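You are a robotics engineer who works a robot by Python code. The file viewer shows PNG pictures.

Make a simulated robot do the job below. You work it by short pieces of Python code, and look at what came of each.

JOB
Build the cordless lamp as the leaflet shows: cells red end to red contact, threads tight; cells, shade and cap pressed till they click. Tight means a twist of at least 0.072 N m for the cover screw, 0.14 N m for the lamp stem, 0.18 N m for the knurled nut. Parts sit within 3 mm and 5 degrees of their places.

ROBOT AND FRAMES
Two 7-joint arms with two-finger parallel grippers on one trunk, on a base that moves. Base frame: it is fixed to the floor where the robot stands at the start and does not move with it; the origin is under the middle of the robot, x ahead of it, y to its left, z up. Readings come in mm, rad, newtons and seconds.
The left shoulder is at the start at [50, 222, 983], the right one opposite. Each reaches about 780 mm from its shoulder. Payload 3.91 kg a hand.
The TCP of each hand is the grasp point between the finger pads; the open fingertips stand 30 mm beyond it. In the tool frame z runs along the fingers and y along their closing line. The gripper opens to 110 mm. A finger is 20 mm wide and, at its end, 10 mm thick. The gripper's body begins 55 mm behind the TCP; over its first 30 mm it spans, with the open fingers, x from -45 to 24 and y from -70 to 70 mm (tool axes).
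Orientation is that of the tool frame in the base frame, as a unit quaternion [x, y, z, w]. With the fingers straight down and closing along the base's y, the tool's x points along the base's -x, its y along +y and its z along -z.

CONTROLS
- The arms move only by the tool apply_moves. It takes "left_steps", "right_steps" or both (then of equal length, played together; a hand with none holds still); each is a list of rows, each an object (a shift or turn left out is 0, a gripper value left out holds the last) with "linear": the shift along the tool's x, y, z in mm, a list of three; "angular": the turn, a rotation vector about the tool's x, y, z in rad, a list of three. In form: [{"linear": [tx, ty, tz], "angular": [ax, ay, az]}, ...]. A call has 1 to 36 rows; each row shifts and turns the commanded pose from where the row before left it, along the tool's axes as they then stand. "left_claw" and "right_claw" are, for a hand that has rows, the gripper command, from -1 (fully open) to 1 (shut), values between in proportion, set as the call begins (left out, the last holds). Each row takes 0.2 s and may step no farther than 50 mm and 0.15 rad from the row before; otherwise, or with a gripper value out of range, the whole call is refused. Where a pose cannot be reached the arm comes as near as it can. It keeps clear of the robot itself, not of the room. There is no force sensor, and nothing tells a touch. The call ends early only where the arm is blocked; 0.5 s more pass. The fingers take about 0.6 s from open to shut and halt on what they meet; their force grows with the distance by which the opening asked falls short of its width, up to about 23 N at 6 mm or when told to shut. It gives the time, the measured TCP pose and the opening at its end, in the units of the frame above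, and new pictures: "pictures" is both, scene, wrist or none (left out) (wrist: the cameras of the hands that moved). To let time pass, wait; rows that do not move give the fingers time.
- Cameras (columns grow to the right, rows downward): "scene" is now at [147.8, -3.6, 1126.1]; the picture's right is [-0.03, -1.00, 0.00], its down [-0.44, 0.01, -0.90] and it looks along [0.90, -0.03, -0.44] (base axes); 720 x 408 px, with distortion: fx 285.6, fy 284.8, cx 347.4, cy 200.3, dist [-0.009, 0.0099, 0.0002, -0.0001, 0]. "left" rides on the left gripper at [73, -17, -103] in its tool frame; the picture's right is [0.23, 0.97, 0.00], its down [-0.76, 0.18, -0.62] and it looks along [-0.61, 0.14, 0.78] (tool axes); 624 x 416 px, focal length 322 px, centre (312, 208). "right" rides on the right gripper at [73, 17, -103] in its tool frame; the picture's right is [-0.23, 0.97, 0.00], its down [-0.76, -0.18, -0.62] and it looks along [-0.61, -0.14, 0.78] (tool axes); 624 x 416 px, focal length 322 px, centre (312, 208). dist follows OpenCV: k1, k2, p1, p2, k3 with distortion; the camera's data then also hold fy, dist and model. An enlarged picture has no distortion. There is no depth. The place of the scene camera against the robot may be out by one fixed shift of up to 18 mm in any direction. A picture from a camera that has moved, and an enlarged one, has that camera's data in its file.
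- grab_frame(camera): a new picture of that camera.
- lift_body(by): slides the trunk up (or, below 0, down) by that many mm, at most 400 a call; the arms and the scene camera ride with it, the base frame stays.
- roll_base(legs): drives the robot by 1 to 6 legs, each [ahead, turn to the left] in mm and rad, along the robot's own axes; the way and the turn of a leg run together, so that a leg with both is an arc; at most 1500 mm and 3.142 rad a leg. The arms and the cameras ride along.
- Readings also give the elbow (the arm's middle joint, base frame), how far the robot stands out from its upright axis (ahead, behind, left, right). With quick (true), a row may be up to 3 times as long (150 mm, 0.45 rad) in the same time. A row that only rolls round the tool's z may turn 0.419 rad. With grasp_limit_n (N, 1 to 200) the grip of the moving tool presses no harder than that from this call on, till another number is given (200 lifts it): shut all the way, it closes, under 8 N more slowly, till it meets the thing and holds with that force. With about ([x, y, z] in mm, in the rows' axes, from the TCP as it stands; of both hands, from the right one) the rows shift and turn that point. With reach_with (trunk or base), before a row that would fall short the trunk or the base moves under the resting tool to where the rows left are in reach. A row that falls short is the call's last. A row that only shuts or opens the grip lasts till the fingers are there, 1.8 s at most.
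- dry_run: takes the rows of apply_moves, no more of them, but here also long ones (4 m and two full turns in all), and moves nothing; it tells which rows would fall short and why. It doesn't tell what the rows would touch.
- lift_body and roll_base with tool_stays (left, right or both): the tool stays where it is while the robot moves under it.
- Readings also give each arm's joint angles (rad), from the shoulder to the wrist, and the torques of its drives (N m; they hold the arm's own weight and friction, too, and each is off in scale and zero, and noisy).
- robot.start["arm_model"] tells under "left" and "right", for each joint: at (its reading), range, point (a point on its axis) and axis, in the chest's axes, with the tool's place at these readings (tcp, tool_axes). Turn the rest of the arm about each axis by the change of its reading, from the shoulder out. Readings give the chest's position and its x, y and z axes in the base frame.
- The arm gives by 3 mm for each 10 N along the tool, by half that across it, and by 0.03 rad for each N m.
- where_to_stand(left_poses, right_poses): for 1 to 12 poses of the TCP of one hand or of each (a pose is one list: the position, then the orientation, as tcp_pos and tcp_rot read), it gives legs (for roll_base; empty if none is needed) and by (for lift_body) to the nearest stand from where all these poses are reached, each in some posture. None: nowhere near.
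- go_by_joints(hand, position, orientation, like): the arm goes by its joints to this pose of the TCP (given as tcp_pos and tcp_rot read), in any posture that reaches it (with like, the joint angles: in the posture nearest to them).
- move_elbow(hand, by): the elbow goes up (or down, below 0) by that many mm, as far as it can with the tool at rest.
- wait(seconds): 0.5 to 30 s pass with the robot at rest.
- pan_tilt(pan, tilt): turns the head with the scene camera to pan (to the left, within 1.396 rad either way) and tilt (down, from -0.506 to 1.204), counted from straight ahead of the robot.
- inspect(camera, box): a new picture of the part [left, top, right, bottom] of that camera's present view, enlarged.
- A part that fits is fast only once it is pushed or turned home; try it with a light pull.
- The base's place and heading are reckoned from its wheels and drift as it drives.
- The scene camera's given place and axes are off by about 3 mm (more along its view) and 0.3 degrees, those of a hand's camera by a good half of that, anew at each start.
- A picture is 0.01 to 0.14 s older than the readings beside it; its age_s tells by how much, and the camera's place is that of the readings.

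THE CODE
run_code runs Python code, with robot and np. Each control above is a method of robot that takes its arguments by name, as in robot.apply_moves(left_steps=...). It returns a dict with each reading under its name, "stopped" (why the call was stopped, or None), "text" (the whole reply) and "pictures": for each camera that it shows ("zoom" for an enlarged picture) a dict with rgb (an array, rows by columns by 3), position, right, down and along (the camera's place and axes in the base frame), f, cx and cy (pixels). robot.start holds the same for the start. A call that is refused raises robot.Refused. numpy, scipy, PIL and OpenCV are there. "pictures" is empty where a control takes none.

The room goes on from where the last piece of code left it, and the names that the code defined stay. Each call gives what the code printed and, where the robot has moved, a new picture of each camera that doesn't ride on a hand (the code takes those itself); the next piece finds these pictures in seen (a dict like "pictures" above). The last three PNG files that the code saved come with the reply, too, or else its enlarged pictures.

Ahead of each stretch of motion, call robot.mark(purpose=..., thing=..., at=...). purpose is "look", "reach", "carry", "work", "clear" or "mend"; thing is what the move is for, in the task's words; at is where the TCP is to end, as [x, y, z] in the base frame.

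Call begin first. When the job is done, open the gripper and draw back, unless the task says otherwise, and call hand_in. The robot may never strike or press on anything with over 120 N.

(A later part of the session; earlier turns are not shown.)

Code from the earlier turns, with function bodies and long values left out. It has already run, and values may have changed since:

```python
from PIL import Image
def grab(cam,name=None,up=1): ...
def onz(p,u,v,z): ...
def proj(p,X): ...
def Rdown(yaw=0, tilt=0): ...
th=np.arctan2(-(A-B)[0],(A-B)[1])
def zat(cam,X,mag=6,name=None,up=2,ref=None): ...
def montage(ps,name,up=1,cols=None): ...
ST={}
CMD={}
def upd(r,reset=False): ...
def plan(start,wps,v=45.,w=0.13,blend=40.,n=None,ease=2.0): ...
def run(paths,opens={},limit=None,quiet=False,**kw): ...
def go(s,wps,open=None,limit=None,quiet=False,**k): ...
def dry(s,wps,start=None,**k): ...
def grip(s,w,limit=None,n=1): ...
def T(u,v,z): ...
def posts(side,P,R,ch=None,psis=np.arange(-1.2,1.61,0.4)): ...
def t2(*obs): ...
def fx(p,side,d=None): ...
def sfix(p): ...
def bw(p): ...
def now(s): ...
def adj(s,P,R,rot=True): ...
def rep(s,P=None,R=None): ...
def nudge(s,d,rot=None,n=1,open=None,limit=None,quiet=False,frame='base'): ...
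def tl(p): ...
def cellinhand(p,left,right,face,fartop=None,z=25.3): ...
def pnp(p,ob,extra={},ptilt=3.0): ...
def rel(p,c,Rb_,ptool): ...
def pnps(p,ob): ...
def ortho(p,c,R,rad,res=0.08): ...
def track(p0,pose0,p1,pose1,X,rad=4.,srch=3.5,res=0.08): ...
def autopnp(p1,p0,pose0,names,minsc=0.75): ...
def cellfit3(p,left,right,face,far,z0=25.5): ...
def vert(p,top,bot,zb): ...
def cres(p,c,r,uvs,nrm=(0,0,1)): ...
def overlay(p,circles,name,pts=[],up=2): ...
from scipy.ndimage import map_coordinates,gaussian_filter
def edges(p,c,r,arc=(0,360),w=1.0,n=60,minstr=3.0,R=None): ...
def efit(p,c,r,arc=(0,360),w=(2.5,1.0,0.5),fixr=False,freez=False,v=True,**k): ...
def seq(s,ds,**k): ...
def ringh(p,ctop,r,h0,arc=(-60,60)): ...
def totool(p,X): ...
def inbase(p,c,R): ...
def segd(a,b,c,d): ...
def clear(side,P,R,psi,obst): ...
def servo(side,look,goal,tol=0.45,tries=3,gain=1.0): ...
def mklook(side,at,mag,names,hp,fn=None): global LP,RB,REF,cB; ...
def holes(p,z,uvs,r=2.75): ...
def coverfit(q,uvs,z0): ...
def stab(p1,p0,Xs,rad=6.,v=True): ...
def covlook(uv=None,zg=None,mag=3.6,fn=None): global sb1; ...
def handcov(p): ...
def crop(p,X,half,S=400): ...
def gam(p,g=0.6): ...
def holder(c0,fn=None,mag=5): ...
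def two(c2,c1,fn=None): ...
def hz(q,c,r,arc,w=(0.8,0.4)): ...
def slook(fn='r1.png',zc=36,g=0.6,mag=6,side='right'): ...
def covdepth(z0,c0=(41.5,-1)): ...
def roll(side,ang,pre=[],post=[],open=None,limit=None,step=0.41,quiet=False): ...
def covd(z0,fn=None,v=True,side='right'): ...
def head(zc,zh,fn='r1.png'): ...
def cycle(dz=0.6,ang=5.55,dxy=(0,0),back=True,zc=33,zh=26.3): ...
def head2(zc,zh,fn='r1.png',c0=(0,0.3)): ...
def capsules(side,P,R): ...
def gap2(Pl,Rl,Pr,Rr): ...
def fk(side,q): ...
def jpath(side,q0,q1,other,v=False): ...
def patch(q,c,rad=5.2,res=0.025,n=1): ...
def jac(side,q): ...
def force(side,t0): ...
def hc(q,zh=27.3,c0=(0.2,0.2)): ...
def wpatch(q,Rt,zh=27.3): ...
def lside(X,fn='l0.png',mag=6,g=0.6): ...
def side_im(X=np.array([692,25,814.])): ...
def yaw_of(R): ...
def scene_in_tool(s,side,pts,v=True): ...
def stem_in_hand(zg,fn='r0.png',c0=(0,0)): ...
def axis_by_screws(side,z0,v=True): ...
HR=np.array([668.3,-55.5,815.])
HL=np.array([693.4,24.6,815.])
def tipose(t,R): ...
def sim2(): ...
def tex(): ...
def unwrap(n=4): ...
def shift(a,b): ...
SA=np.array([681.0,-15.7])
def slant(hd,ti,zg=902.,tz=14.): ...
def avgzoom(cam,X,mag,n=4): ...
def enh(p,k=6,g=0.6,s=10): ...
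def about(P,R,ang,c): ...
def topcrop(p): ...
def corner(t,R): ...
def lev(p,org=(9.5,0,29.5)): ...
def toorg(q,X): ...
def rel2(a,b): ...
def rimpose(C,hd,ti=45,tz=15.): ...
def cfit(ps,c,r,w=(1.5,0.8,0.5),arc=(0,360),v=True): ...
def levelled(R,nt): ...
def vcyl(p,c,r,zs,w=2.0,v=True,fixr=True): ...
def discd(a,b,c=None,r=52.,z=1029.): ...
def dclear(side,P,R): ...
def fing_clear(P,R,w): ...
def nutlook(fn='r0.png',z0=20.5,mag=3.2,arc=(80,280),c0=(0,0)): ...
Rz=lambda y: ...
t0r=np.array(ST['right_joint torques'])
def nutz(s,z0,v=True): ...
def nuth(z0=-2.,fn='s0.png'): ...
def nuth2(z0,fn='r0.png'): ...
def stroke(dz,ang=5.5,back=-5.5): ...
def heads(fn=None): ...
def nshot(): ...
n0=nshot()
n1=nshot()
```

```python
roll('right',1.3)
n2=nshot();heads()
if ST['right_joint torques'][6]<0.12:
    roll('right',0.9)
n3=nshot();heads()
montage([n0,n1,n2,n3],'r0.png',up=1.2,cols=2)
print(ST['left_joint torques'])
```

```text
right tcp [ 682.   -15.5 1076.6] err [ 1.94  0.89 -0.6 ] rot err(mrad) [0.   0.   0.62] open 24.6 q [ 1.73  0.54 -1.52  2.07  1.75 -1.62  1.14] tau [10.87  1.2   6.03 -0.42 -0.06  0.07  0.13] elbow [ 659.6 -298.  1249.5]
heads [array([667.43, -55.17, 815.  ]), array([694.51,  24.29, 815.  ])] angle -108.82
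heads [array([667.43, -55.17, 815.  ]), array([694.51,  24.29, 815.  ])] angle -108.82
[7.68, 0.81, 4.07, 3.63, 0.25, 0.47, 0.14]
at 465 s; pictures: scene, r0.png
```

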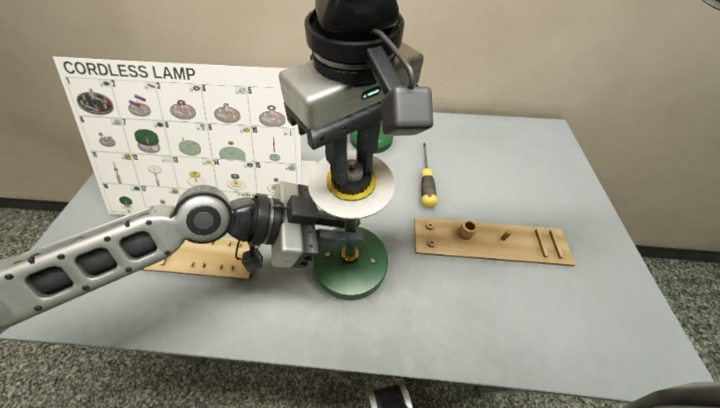

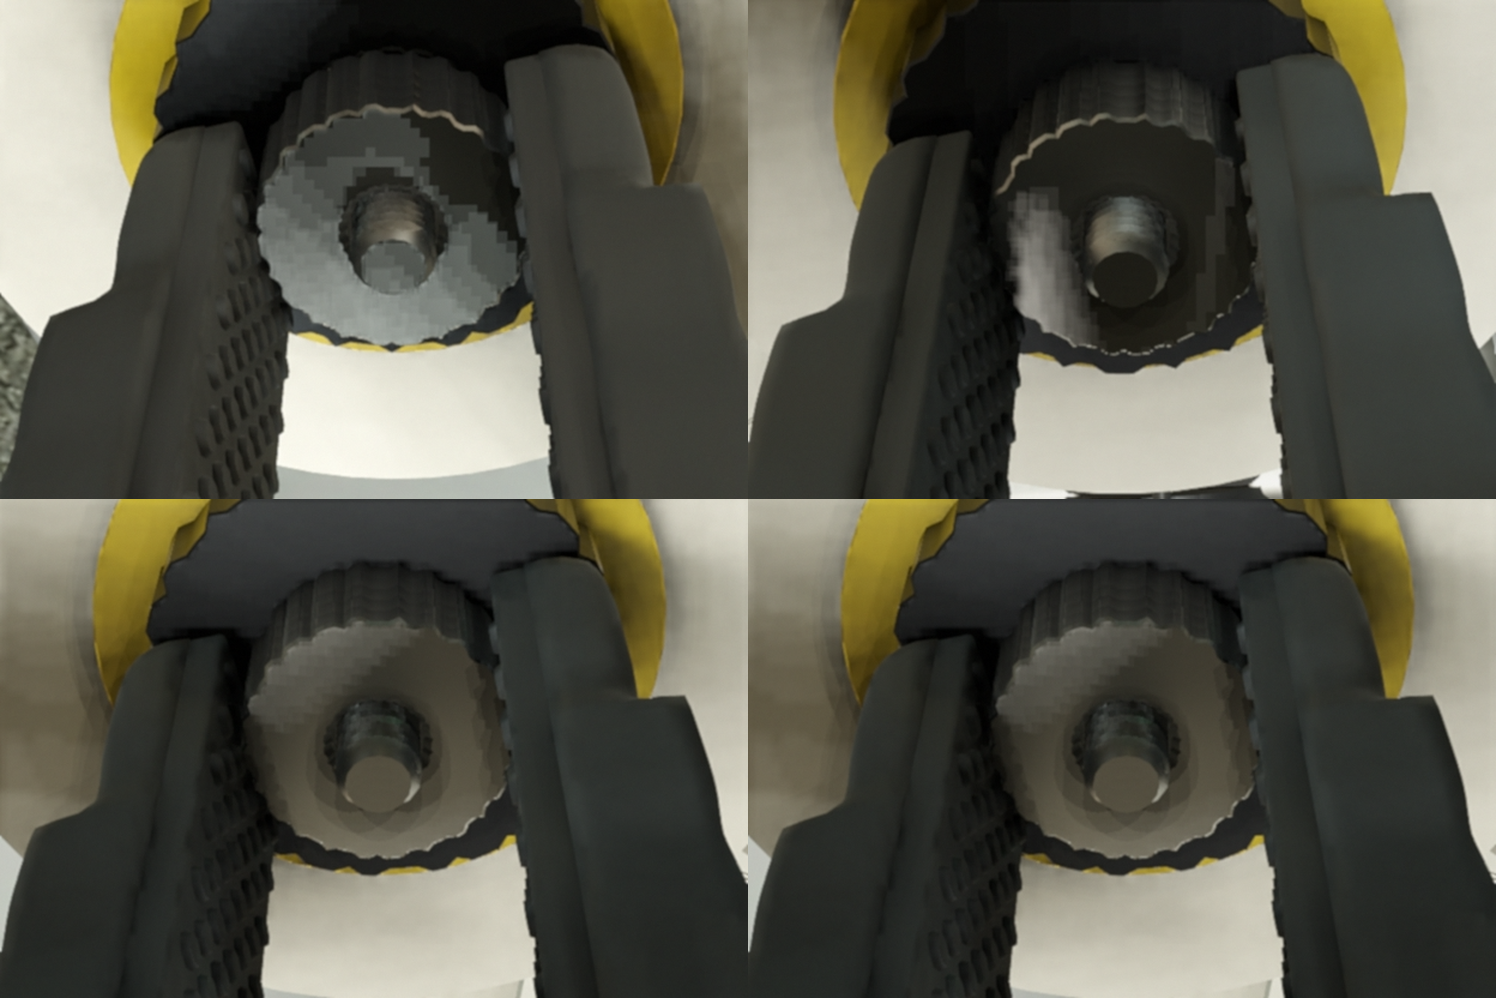

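```python
roll('right',0.55,step=0.2)
n3=nshot();heads()
montage([n2,n3],'r0.png',up=1.2,cols=2)
print(ST['left_joint torques'])
```

```text
right tcp [ 682.   -15.6 1076.5] err [ 1.94  0.79 -0.7 ] rot err(mrad) [0.13 2.   9.5 ] open 24.8 q [ 1.76  0.55 -1.56  2.07  1.77 -1.59  1.67] tau [10.23  0.66  6.71 -0.69 -0.06  0.09  0.23] elbow [ 656.  -302.9 1255.1]
heads [array([667.36, -55.16, 815.  ]), array([694.36,  24.32, 815.  ])] angle -108.77
[8.1, 0.76, 4.02, 4.07, 0.37, 0.5, 0.15]
at 467 s; pictures: scene, r0.png
```

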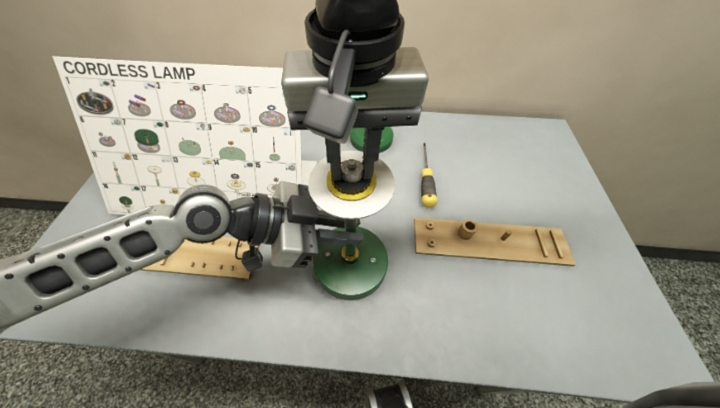

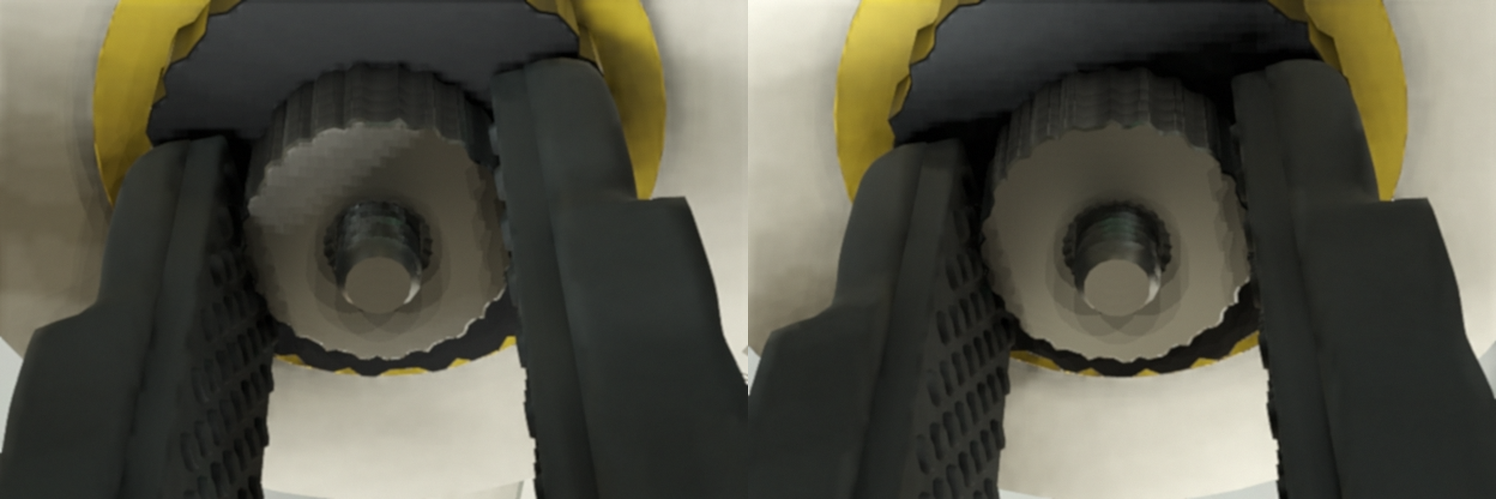

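```python
T7=[ST['right_joint torques'][6]]
for i in range(4):
    upd(robot.wait(seconds=0.5));T7.append(ST['right_joint torques'][6])
print(T7,np.mean(T7))
def polar(q,z,r0=11.6,r1=13.4):
    img=np.asarray(q['rgb']).astype(float).mean(2);a=np.radians(np.arange(-180,180,0.5));rr=np.linspace(r1,r0,40)
    X=np.stack([np.outer(rr,np.cos(a)),np.outer(rr,np.sin(a)),np.full((40,len(a)),z)],-1).reshape(-1,3);U=proj(q,X)-.5
    return map_coordinates(img,[U[:,1],U[:,0]],order=1).reshape(40,-1)
im=np.vstack([polar(q,20.6,10.8,14.2) for q in (n0,n1,n2,n3)])
Image.fromarray((255*(np.clip(im/200,0,1))**0.6).astype(np.uint8)).resize((1440,480)).save('r1.png')
```

```text
[0.23, 0.12, 0.06, 0.04, 0.05] 0.09999999999999999
at 469 s; pictures: scene, r1.png
```

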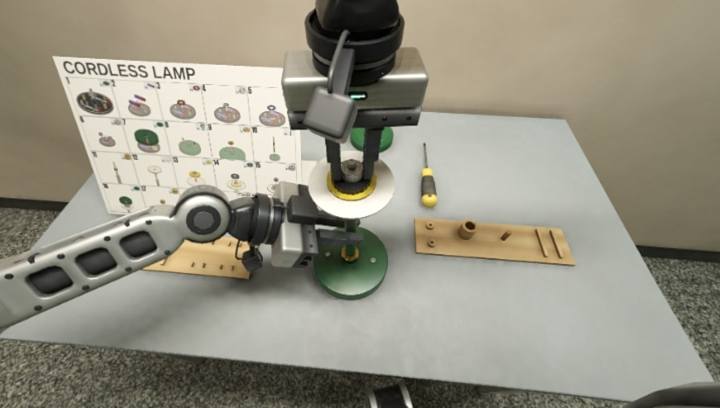

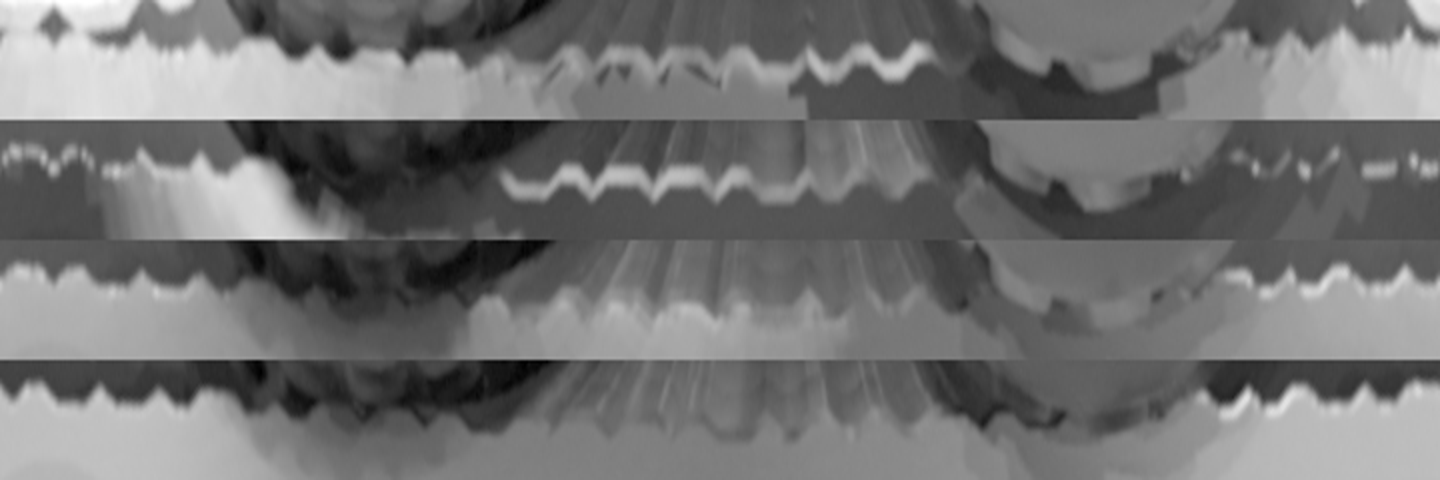

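```python
n3b=nshot()
roll('right',0.4,step=0.2)
n4=nshot();heads()
im=np.vstack([polar(q,20.6,10.8,14.2) for q in (n2,n3,n3b,n4)])
Image.fromarray((255*(np.clip(im/200,0,1))**0.6).astype(np.uint8)).resize((1440,480)).save('r1.png')
nuth2(7.3)
```

```text
right tcp [ 681.4  -15.4 1076.5] err [ 1.34  0.99 -0.7 ] rot err(mrad) [-1.93  0.52 10.  ] open 24.7 q [ 1.78  0.54 -1.57  2.07  1.78 -1.58  2.07] tau [11.15  0.96  6.25 -1.35 -0.31  0.01  0.29] elbow [ 656.1 -302.8 1261.2]
heads [array([667.29, -55.35, 815.  ]), array([694.4 ,  24.24, 815.  ])] angle -108.81
axis in tool [-0.8   0.05 13.  ] nut top below tip 7.3
at 470 s; pictures: scene, r1.png, r0.png
```

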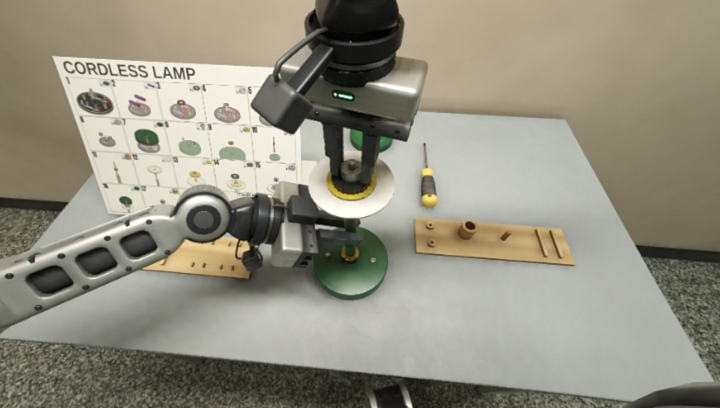

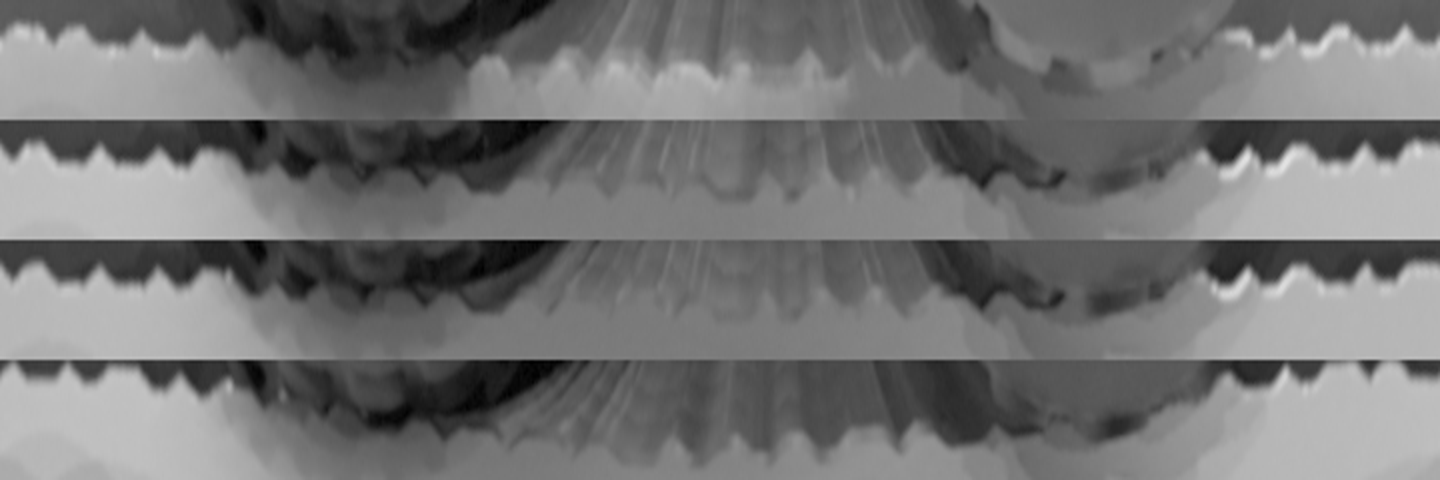

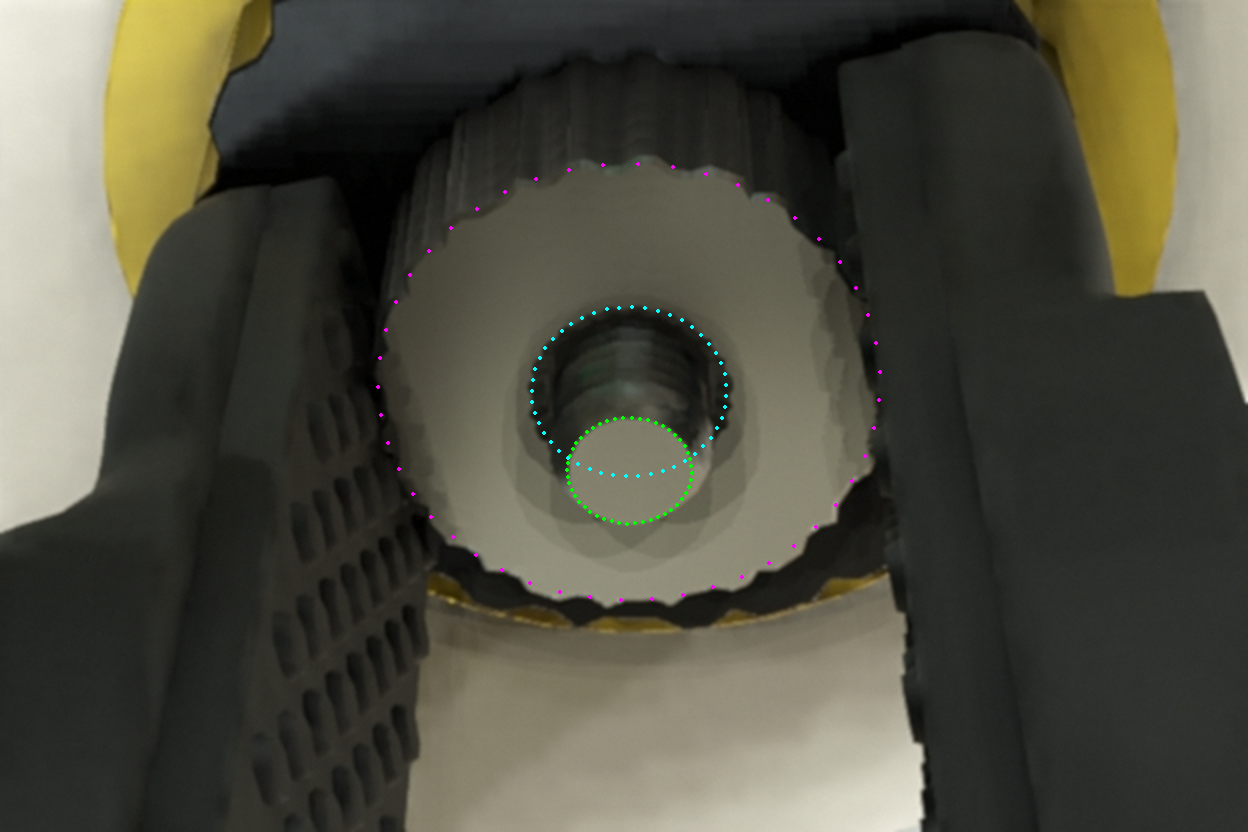

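```python
robot.mark(purpose='clear',thing='knurled nut',at=[float(SA[0]),float(SA[1]),1112.])
grip('right',46)
SH=np.array([1014.9,-134.3,822.])
P,R=CMD['right'];print(yaw_of(R))
Rs=Rdown(th+np.radians(35),np.radians(45));Pg,_=corner(SH-[0,0,11],Rs);Pp=Pg-Rs.apply([0,0,30])+[0,0,12]
wr=[(P+[0,0,42],R),(T(290,125,1100),Rdown(th+np.radians(12),np.radians(18))),(Pp,Rs)]
dry('right',wr+[(Pg,Rs)],blend=30)
pr_=plan(CMD['right'],wr,blend=30,v=42)
print([dclear('right',*p) for p in pr_]);print([gap2(*CMD['left'],*p)[0] for p in pr_])
posts('right',Pg,Rs,psis=[-.4,0,.4,.8])
LE=(T(255,275,780),T(400,275,1046))
print([min(round(segd(a,b,*LE)-r) for a,b,r in capsules('right',*p).values()) for p in pr_])
```

```text
right tcp [ 681.3  -15.6 1077.3] err [1.24 0.79 0.1 ] rot err(mrad) [ 0.52  1.93 -0.7 ] open 45.6 q [ 1.78  0.54 -1.57  2.07  1.78 -1.58  2.08] tau [10.67  0.76  6.36 -0.84 -0.04  0.06 -0.04] elbow [ 656.1 -302.8 1261.2]
-14.63156938902999
15 every row is in reach
[(20, 'fing'), (46, 'fing'), (48, 'fing'), (44, 'fing'), (49, 'fing'), (65, 'fing'), (80, 'fing'), (74, 'cam'), (49, 'cam'), (49, 'cam'), (74, 'cam'), (110, 'wrist'), (125, 'wrist'), (144, 'wrist'), (151, 'wrist')]
[68, 91, 102, 114, 131, 148, 155, 151, 141, 137, 134, 141, 159, 180, 188]
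-0.4 elb [ 185. -113. 1045.] [ 0.9   0.48 -1.09  0.99  0.87 -0.58  0.2 ] | [ 0.9   0.48 -1.09  0.99 -2.27  0.58 -2.94]
0 elb [ 208. -117. 1088.] [ 1.11  0.53 -1.55  0.99  1.01 -0.42  0.43] | [ 1.11  0.53 -1.55  0.99 -2.13  0.42 -2.71]
0.4 elb [ 225. -103. 1130.] [ 1.32  0.49 -2.    0.99  1.09 -0.25  0.72] | [ 1.32  0.49 -2.    0.99 -2.05  0.25 -2.42]
0.8 elb [ 236.  -72. 1166.] [ 1.48  0.38 -2.43  0.99  0.77 -0.09  1.41] | [ 1.48  0.38 -2.43  0.99 -2.38  0.09 -1.74]
[217, 226, 212, 196, 181, 169, 153, 137, 124, 108, 100, 102, 113, 127, 133]
at 470 s; pictures: scene
```

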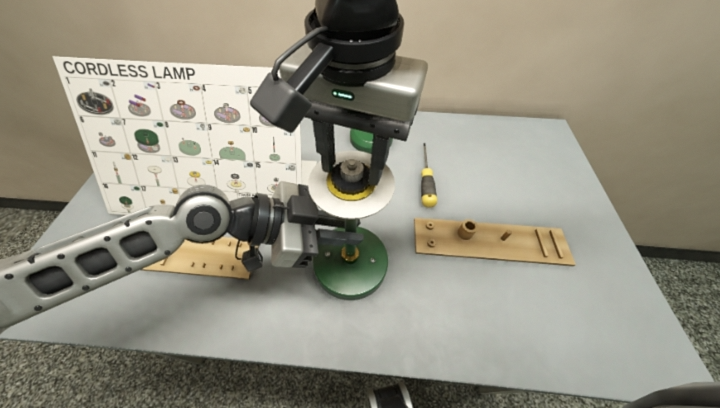

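```python
Rs=Rdown(th+np.radians(42),np.radians(45));Pg,_=corner(SH-[0,0,11],Rs);Pp=Pg-Rs.apply([0,0,30])+[0,0,12]
wr=[(P+[0,0,42],R),(T(295,120,1105),Rdown(th+np.radians(15),np.radians(17))),(Pp,Rs)]
dry('right',wr+[(Pg,Rs)],blend=30)
pr_=plan(CMD['right'],wr,blend=30,v=42,ease=2.5)
print(min(dclear('right',*p)[0] for p in pr_[2:]), min(min(round(segd(a,b,np.r_[SA,1030],np.r_[SA,1063])-r-13) for a,b,r in capsules('right',*p).values()) for p in pr_[3:]))
robot.mark(purpose='reach',thing='shade',at=[float(x) for x in Pg])
run({'right':pr_})
h1=fx(zat('right',SH-[0,0,15],1.7,'r0.png'),'right')
s1=sfix(zat('scene',SH,6,'s0.png'))
s2=sfix(zat('scene',np.r_[SA,1040.],4.5,'s1.png'))
```

```text
16 every row is in reach
47 27
right tcp [ 983.8 -148.1  873.3] err [0.57 1.92 1.51] rot err(mrad) [ 0.29 -1.11 -1.95] open 45.6 q [ 1.26  0.64 -1.78  1.13  1.29 -0.34  0.27] tau [13.93  2.25  6.46  0.58 -0.03  0.66 -0.12] elbow [ 637.5 -329.2 1132.8]
at 474 s; pictures: scene, r0.png, s0.png, s1.png
```

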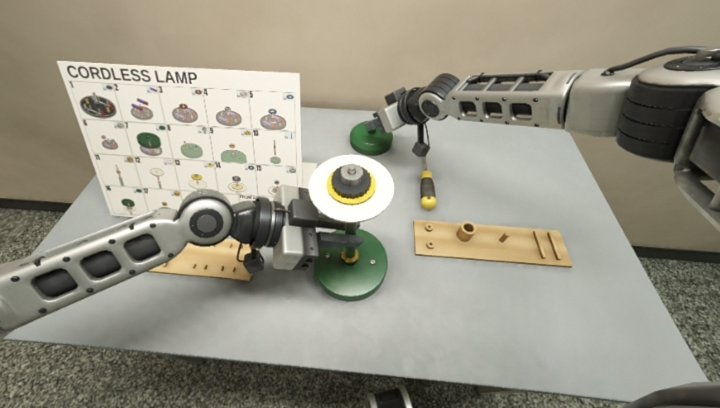

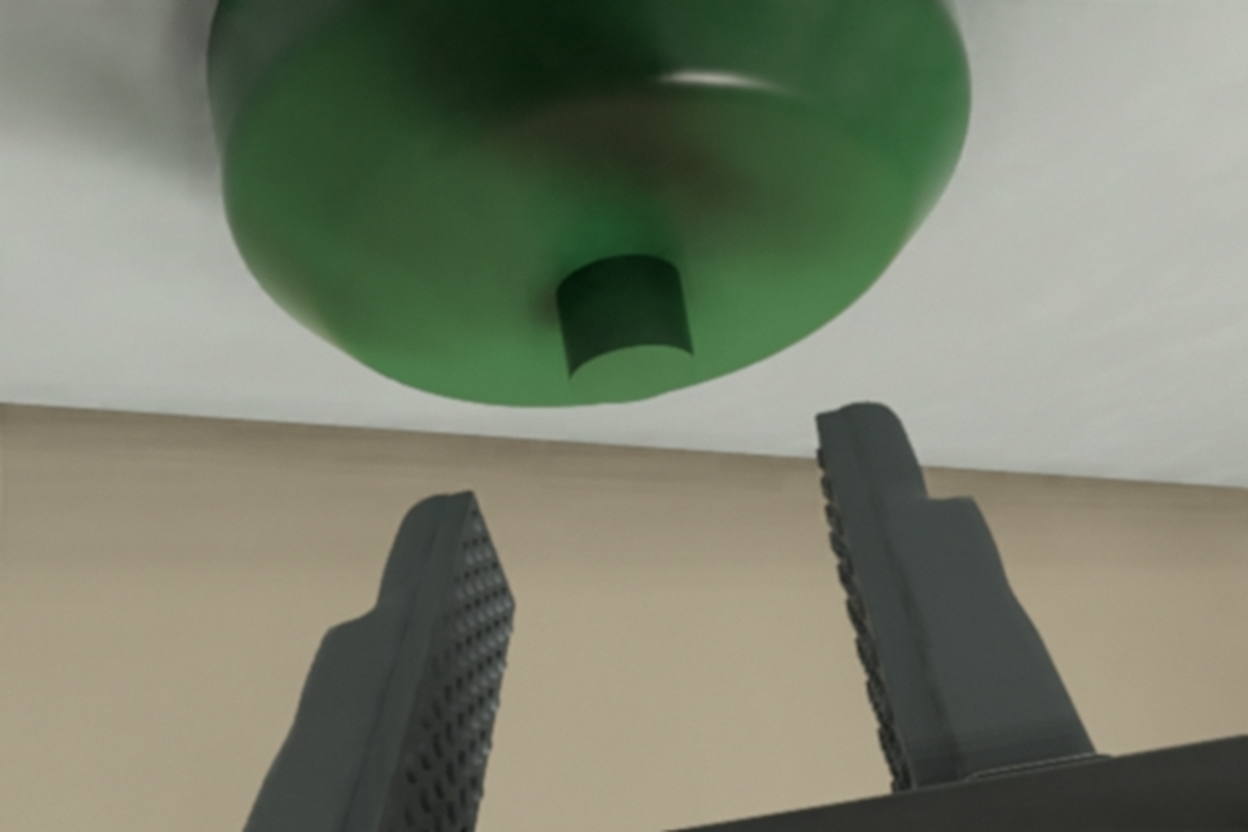

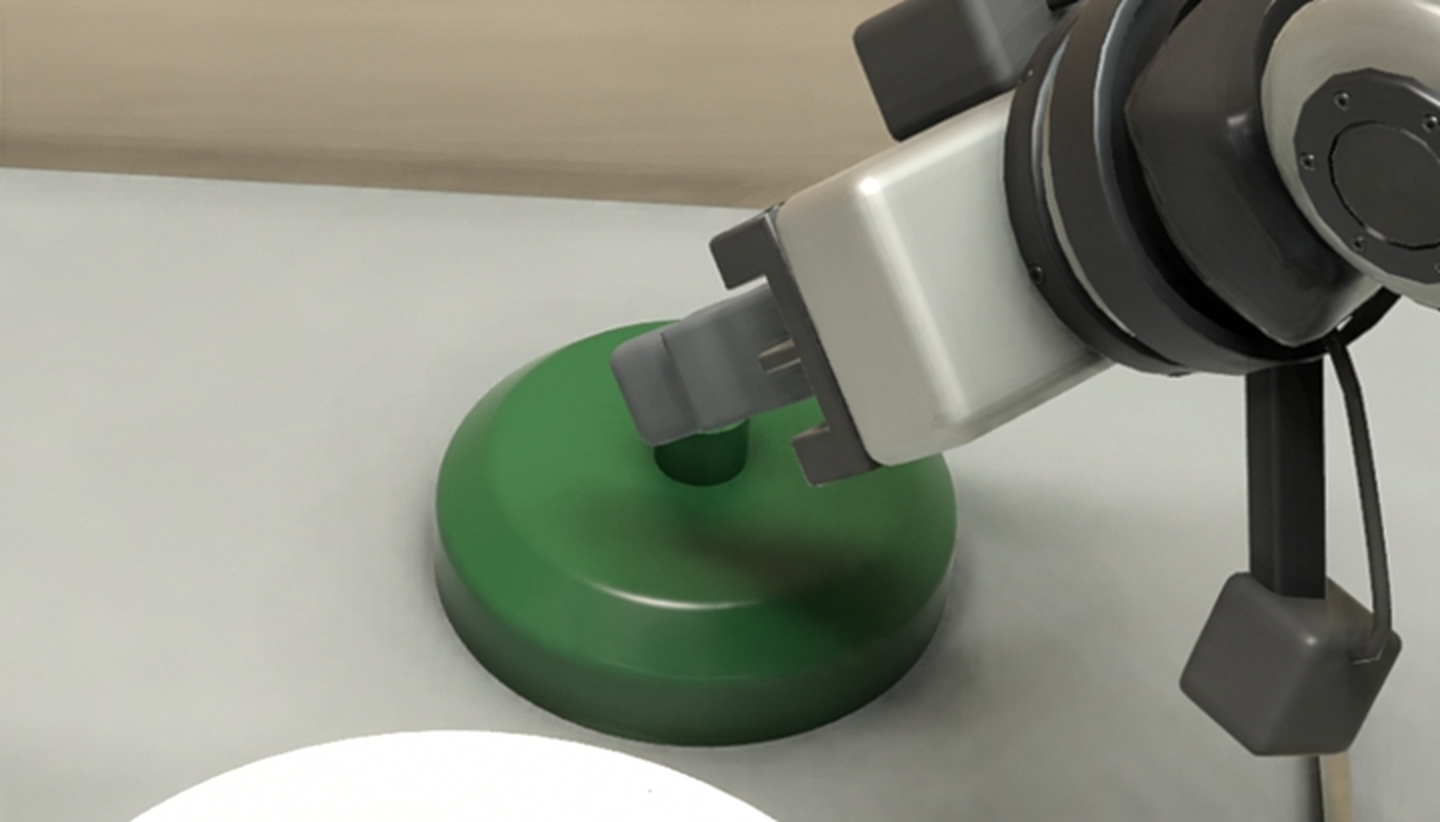

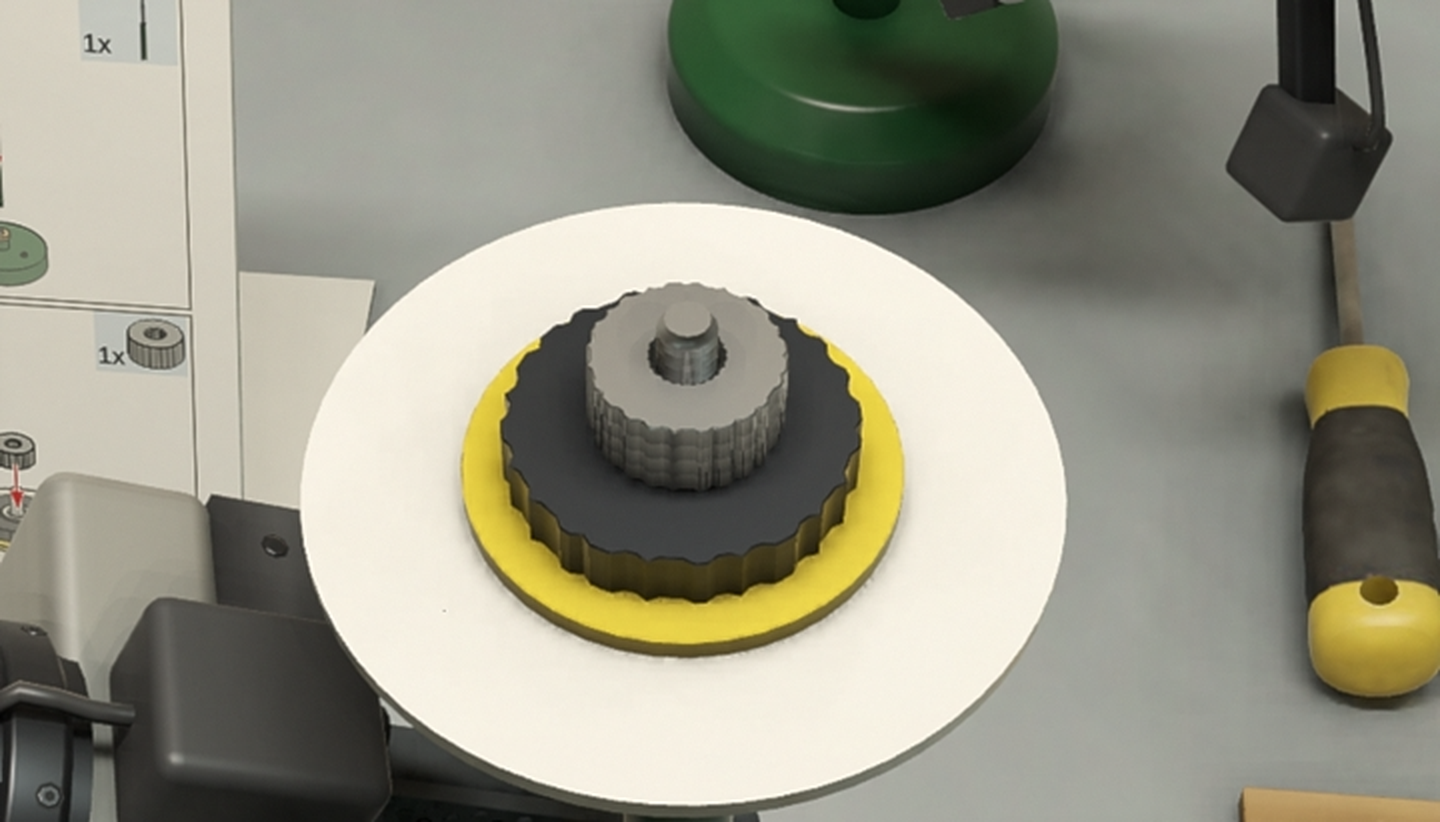

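```python
cdf,ndf=cfit([s2],np.r_[SA,1030.5],52.1)
cb,rb=efit(s1,[SH[0],SH[1],779.5],56.4,w=(3,1.5,.8),arc=(-75,75))
X,e=t2((h1,619,284),(s1,701,456));print(X,e)
k1,r1=efit(h1,X,9.5,w=(1.5,.8,.4),arc=(-80,80))
k2,r2=efit(s1,X,9.5,w=(1.5,.8,.4),arc=(-80,80))
zt=hz(h1,k1+[0,0,14],r1,(-70,70),w=(2,.6));print('knob top',zt)
overlay(h1,[(k1,r1),([k1[0],k1[1],zt],r1),([k1[0],k1[1],779.5],rb),([k1[0],k1[1],798],rb),(k1,42)],'r0.png')
overlay(s1,[(k2,r2),(cb,rb),(cb+[0,0,19],rb),(k2,42)],'s0.png')
```

```text
cfit [ 682.13  -16.48 1029.95] normal(mrad) [-2.97 -1.5 ] med 0.13 inl 60 60
efit [1019.07 -134.62  779.5 ] r 56.915 n 25 inl 25 med 0.14
[1019.36 -134.68  808.25] [0.9, 0.9]
efit [1019.36 -134.42  808.25] r 10.023 n 26 inl 26 med 0.18
efit [1021.03 -135.23  808.25] r 10.008 n 26 inl 26 med 0.09
knob top 822.7531816015186
at 474 s; pictures: r0.png, s0.png
```

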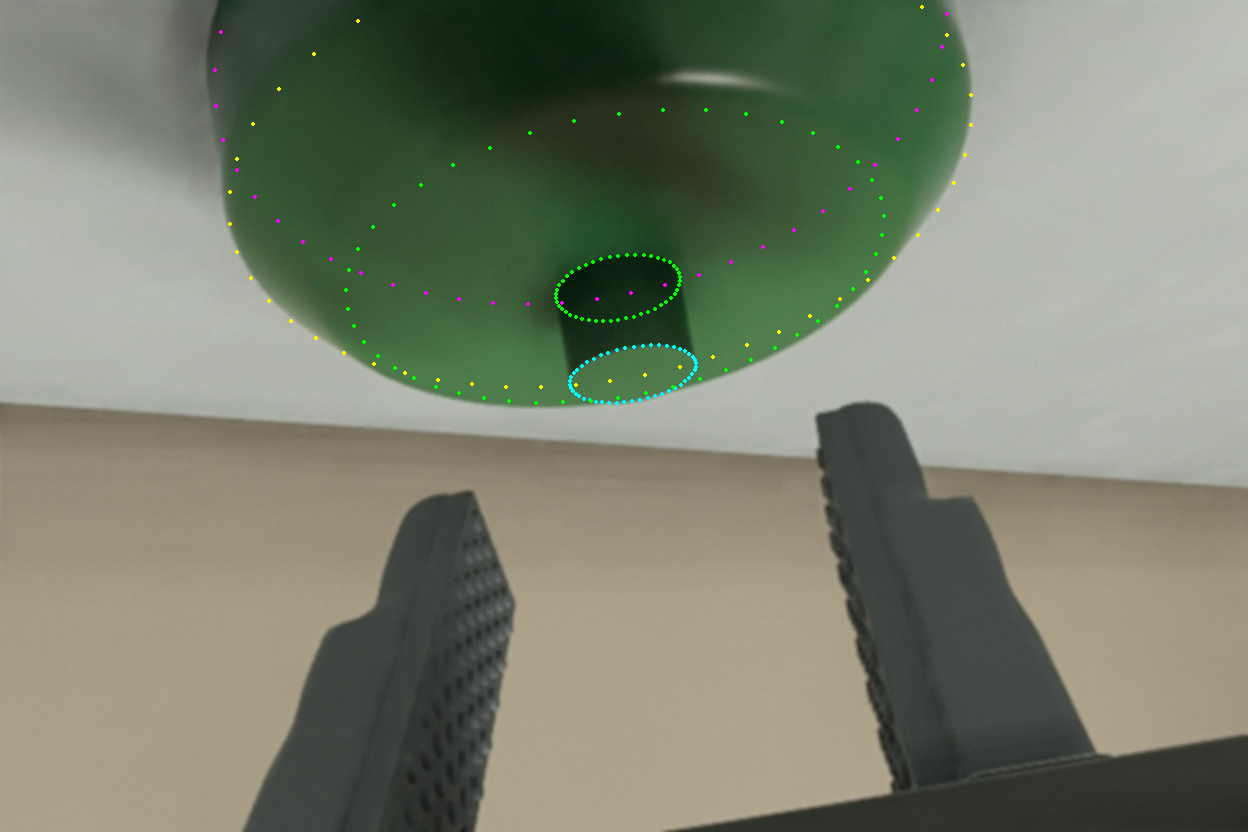

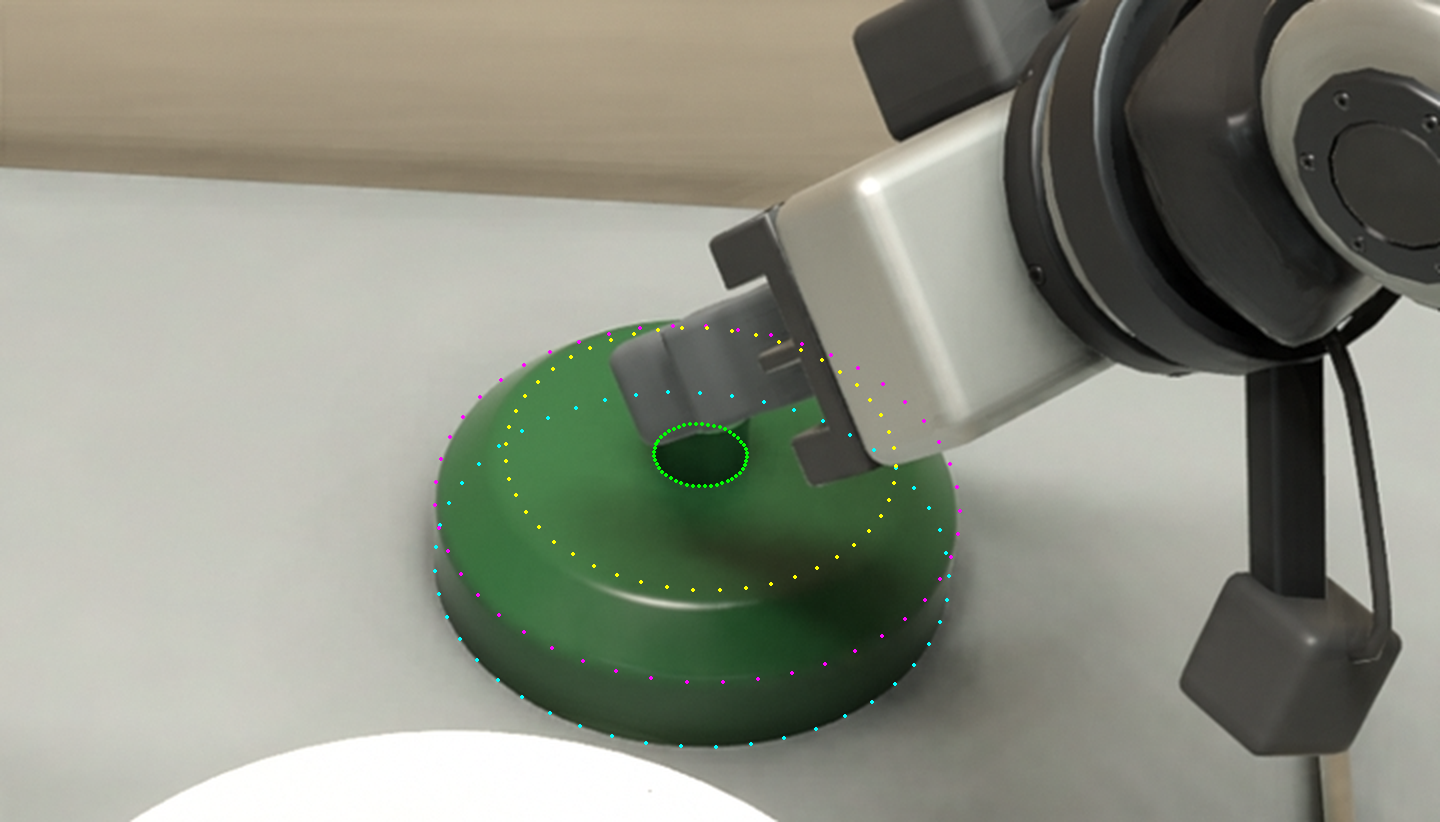

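```python
KB=np.array([1019.3,-134.5,808.8])
Pg,_=corner(KB+[0,0,3.2],Rs)
robot.mark(purpose='reach',thing='shade',at=[float(x) for x in Pg])
go('right',[(Pg+[-0.3,-0.8,0],Rs)],n=5)
h1=fx(zat('right',KB,1.7,None),'right')
k1,r1=efit(h1,KB,10,w=(2.5,1.,.4),arc=(-80,80),freez=True)
q=lev(h1);print(toorg(q,k1))
overlay(h1,[(k1,10),(k1+[0,0,14.3],10),(k1-[0,0,29.3],57)],'r0.png')
```

```text
right tcp [1007.6 -140.5  838.9] err [ 1.27  1.09 -0.68] rot err(mrad) [ 0.11 -0.37 -2.37] open 45.6 q [ 1.17  0.48 -1.69  0.85  1.57 -0.32 -0.1 ] tau [14.21  1.79  5.23  0.27 -0.14  0.8   0.  ] elbow [ 645.4 -287.4 1104.1]
efit [1018.64 -134.69  810.28] r 10 n 26 inl 26 med 0.17
[-0.95  1.16 -1.71]
at 475 s; pictures: scene, r0.png
```

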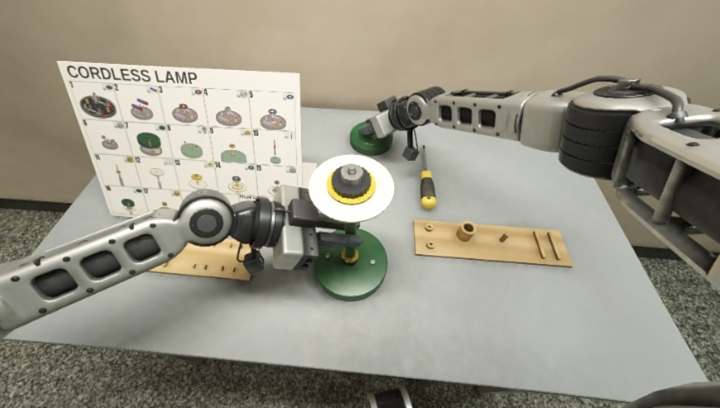

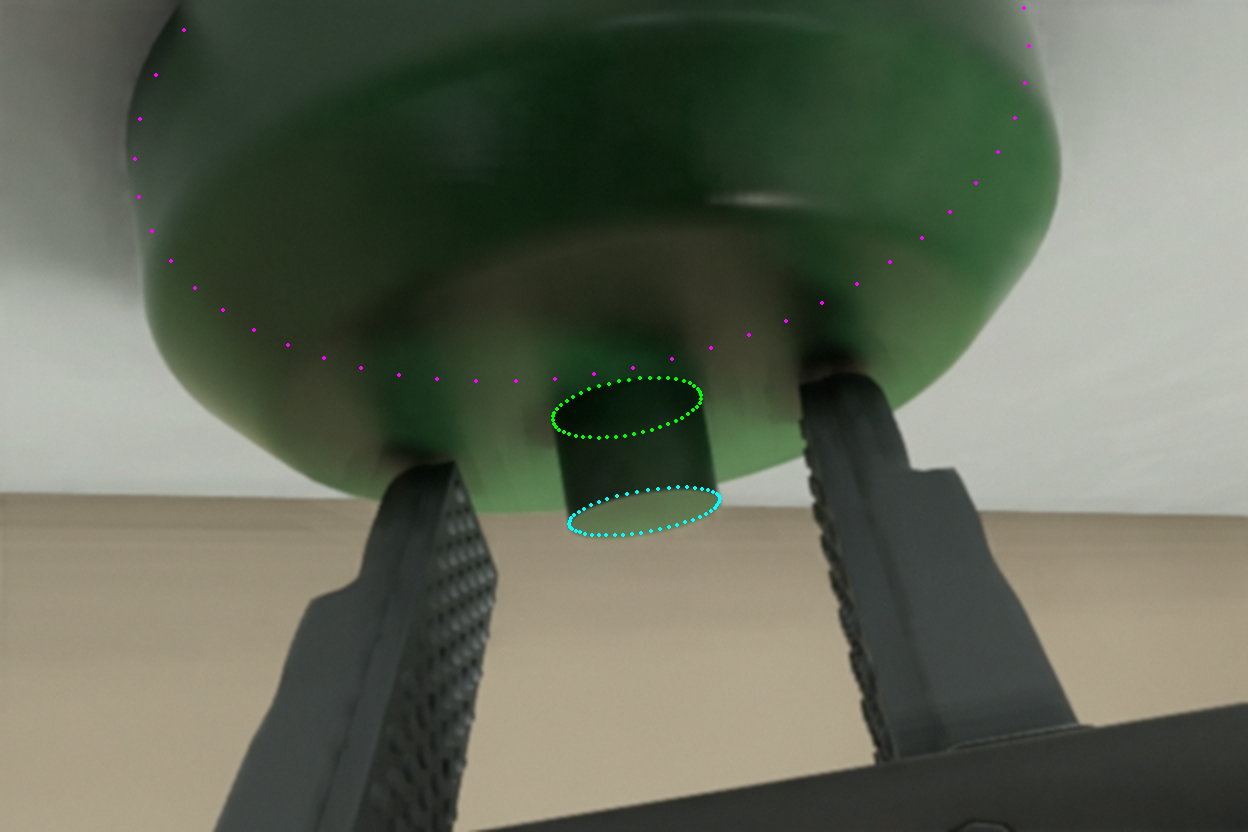

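```python
nudge('right',q['Q'].apply([-0.7,0.9,0.9]))
grip('right',0,limit=200)
robot.mark(purpose='carry',thing='shade',at=[682.,-29.,1092.])
P,R=CMD['right']
go('right',[(P+[0,0,30],R)],v=15)
X=KB+[0,0,30]
h1=fx(grab('right',None),'right');h1z=fx(zat('right',X,2.5,None),'right')
k1,r1=efit(h1z,X+[0,0,1],10,w=(2.5,1.,.4),arc=(-80,80),freez=True)
q=lev(h1z);print(toorg(q,k1))
s1=sfix(zat('scene',X-[0,0,15],6,'s0.png'))
overlay(h1,[(k1,10),(k1+[0,0,14.3],10),(k1-[0,0,30],57)],'r0.png')
```

```text
right tcp [1007.2 -141.2  840.1] err [ 1.89 -0.11 -0.38] rot err(mrad) [ 2.09 -0.69 -1.21] open 45.6 q [ 1.17  0.49 -1.7   0.86  1.55 -0.32 -0.07] tau [14.79  2.26  5.38  0.67 -0.04  0.67 -0.05] elbow [ 645.2 -288.8 1106.4]
right tcp [1007.2 -141.4  840. ] err [ 1.89 -0.31 -0.48] rot err(mrad) [ 0.29 -1.11 -1.95] open 19.0 q [ 1.17  0.49 -1.7   0.86  1.55 -0.32 -0.07] tau [14.2   2.02  5.94  0.75  0.05  0.69 -0.12] elbow [ 645.2 -288.8 1106.4]
right tcp [1006.5 -140.1  870.4] err [ 1.19  0.99 -0.08] rot err(mrad) [-1.09 -3.33 -2.87] open 19.0 q [ 1.26  0.55 -1.77  0.98  1.48 -0.34  0.08] tau [15.    2.07  6.47  0.3  -0.1   0.72 -0.09] elbow [ 646.6 -303.9 1129.5]
efit [1017.06 -135.8   838.52] r 10 n 14 inl 14 med 0.36
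[-1.59  0.05 -2.69]
at 478 s; pictures: scene, s0.png, r0.png
```

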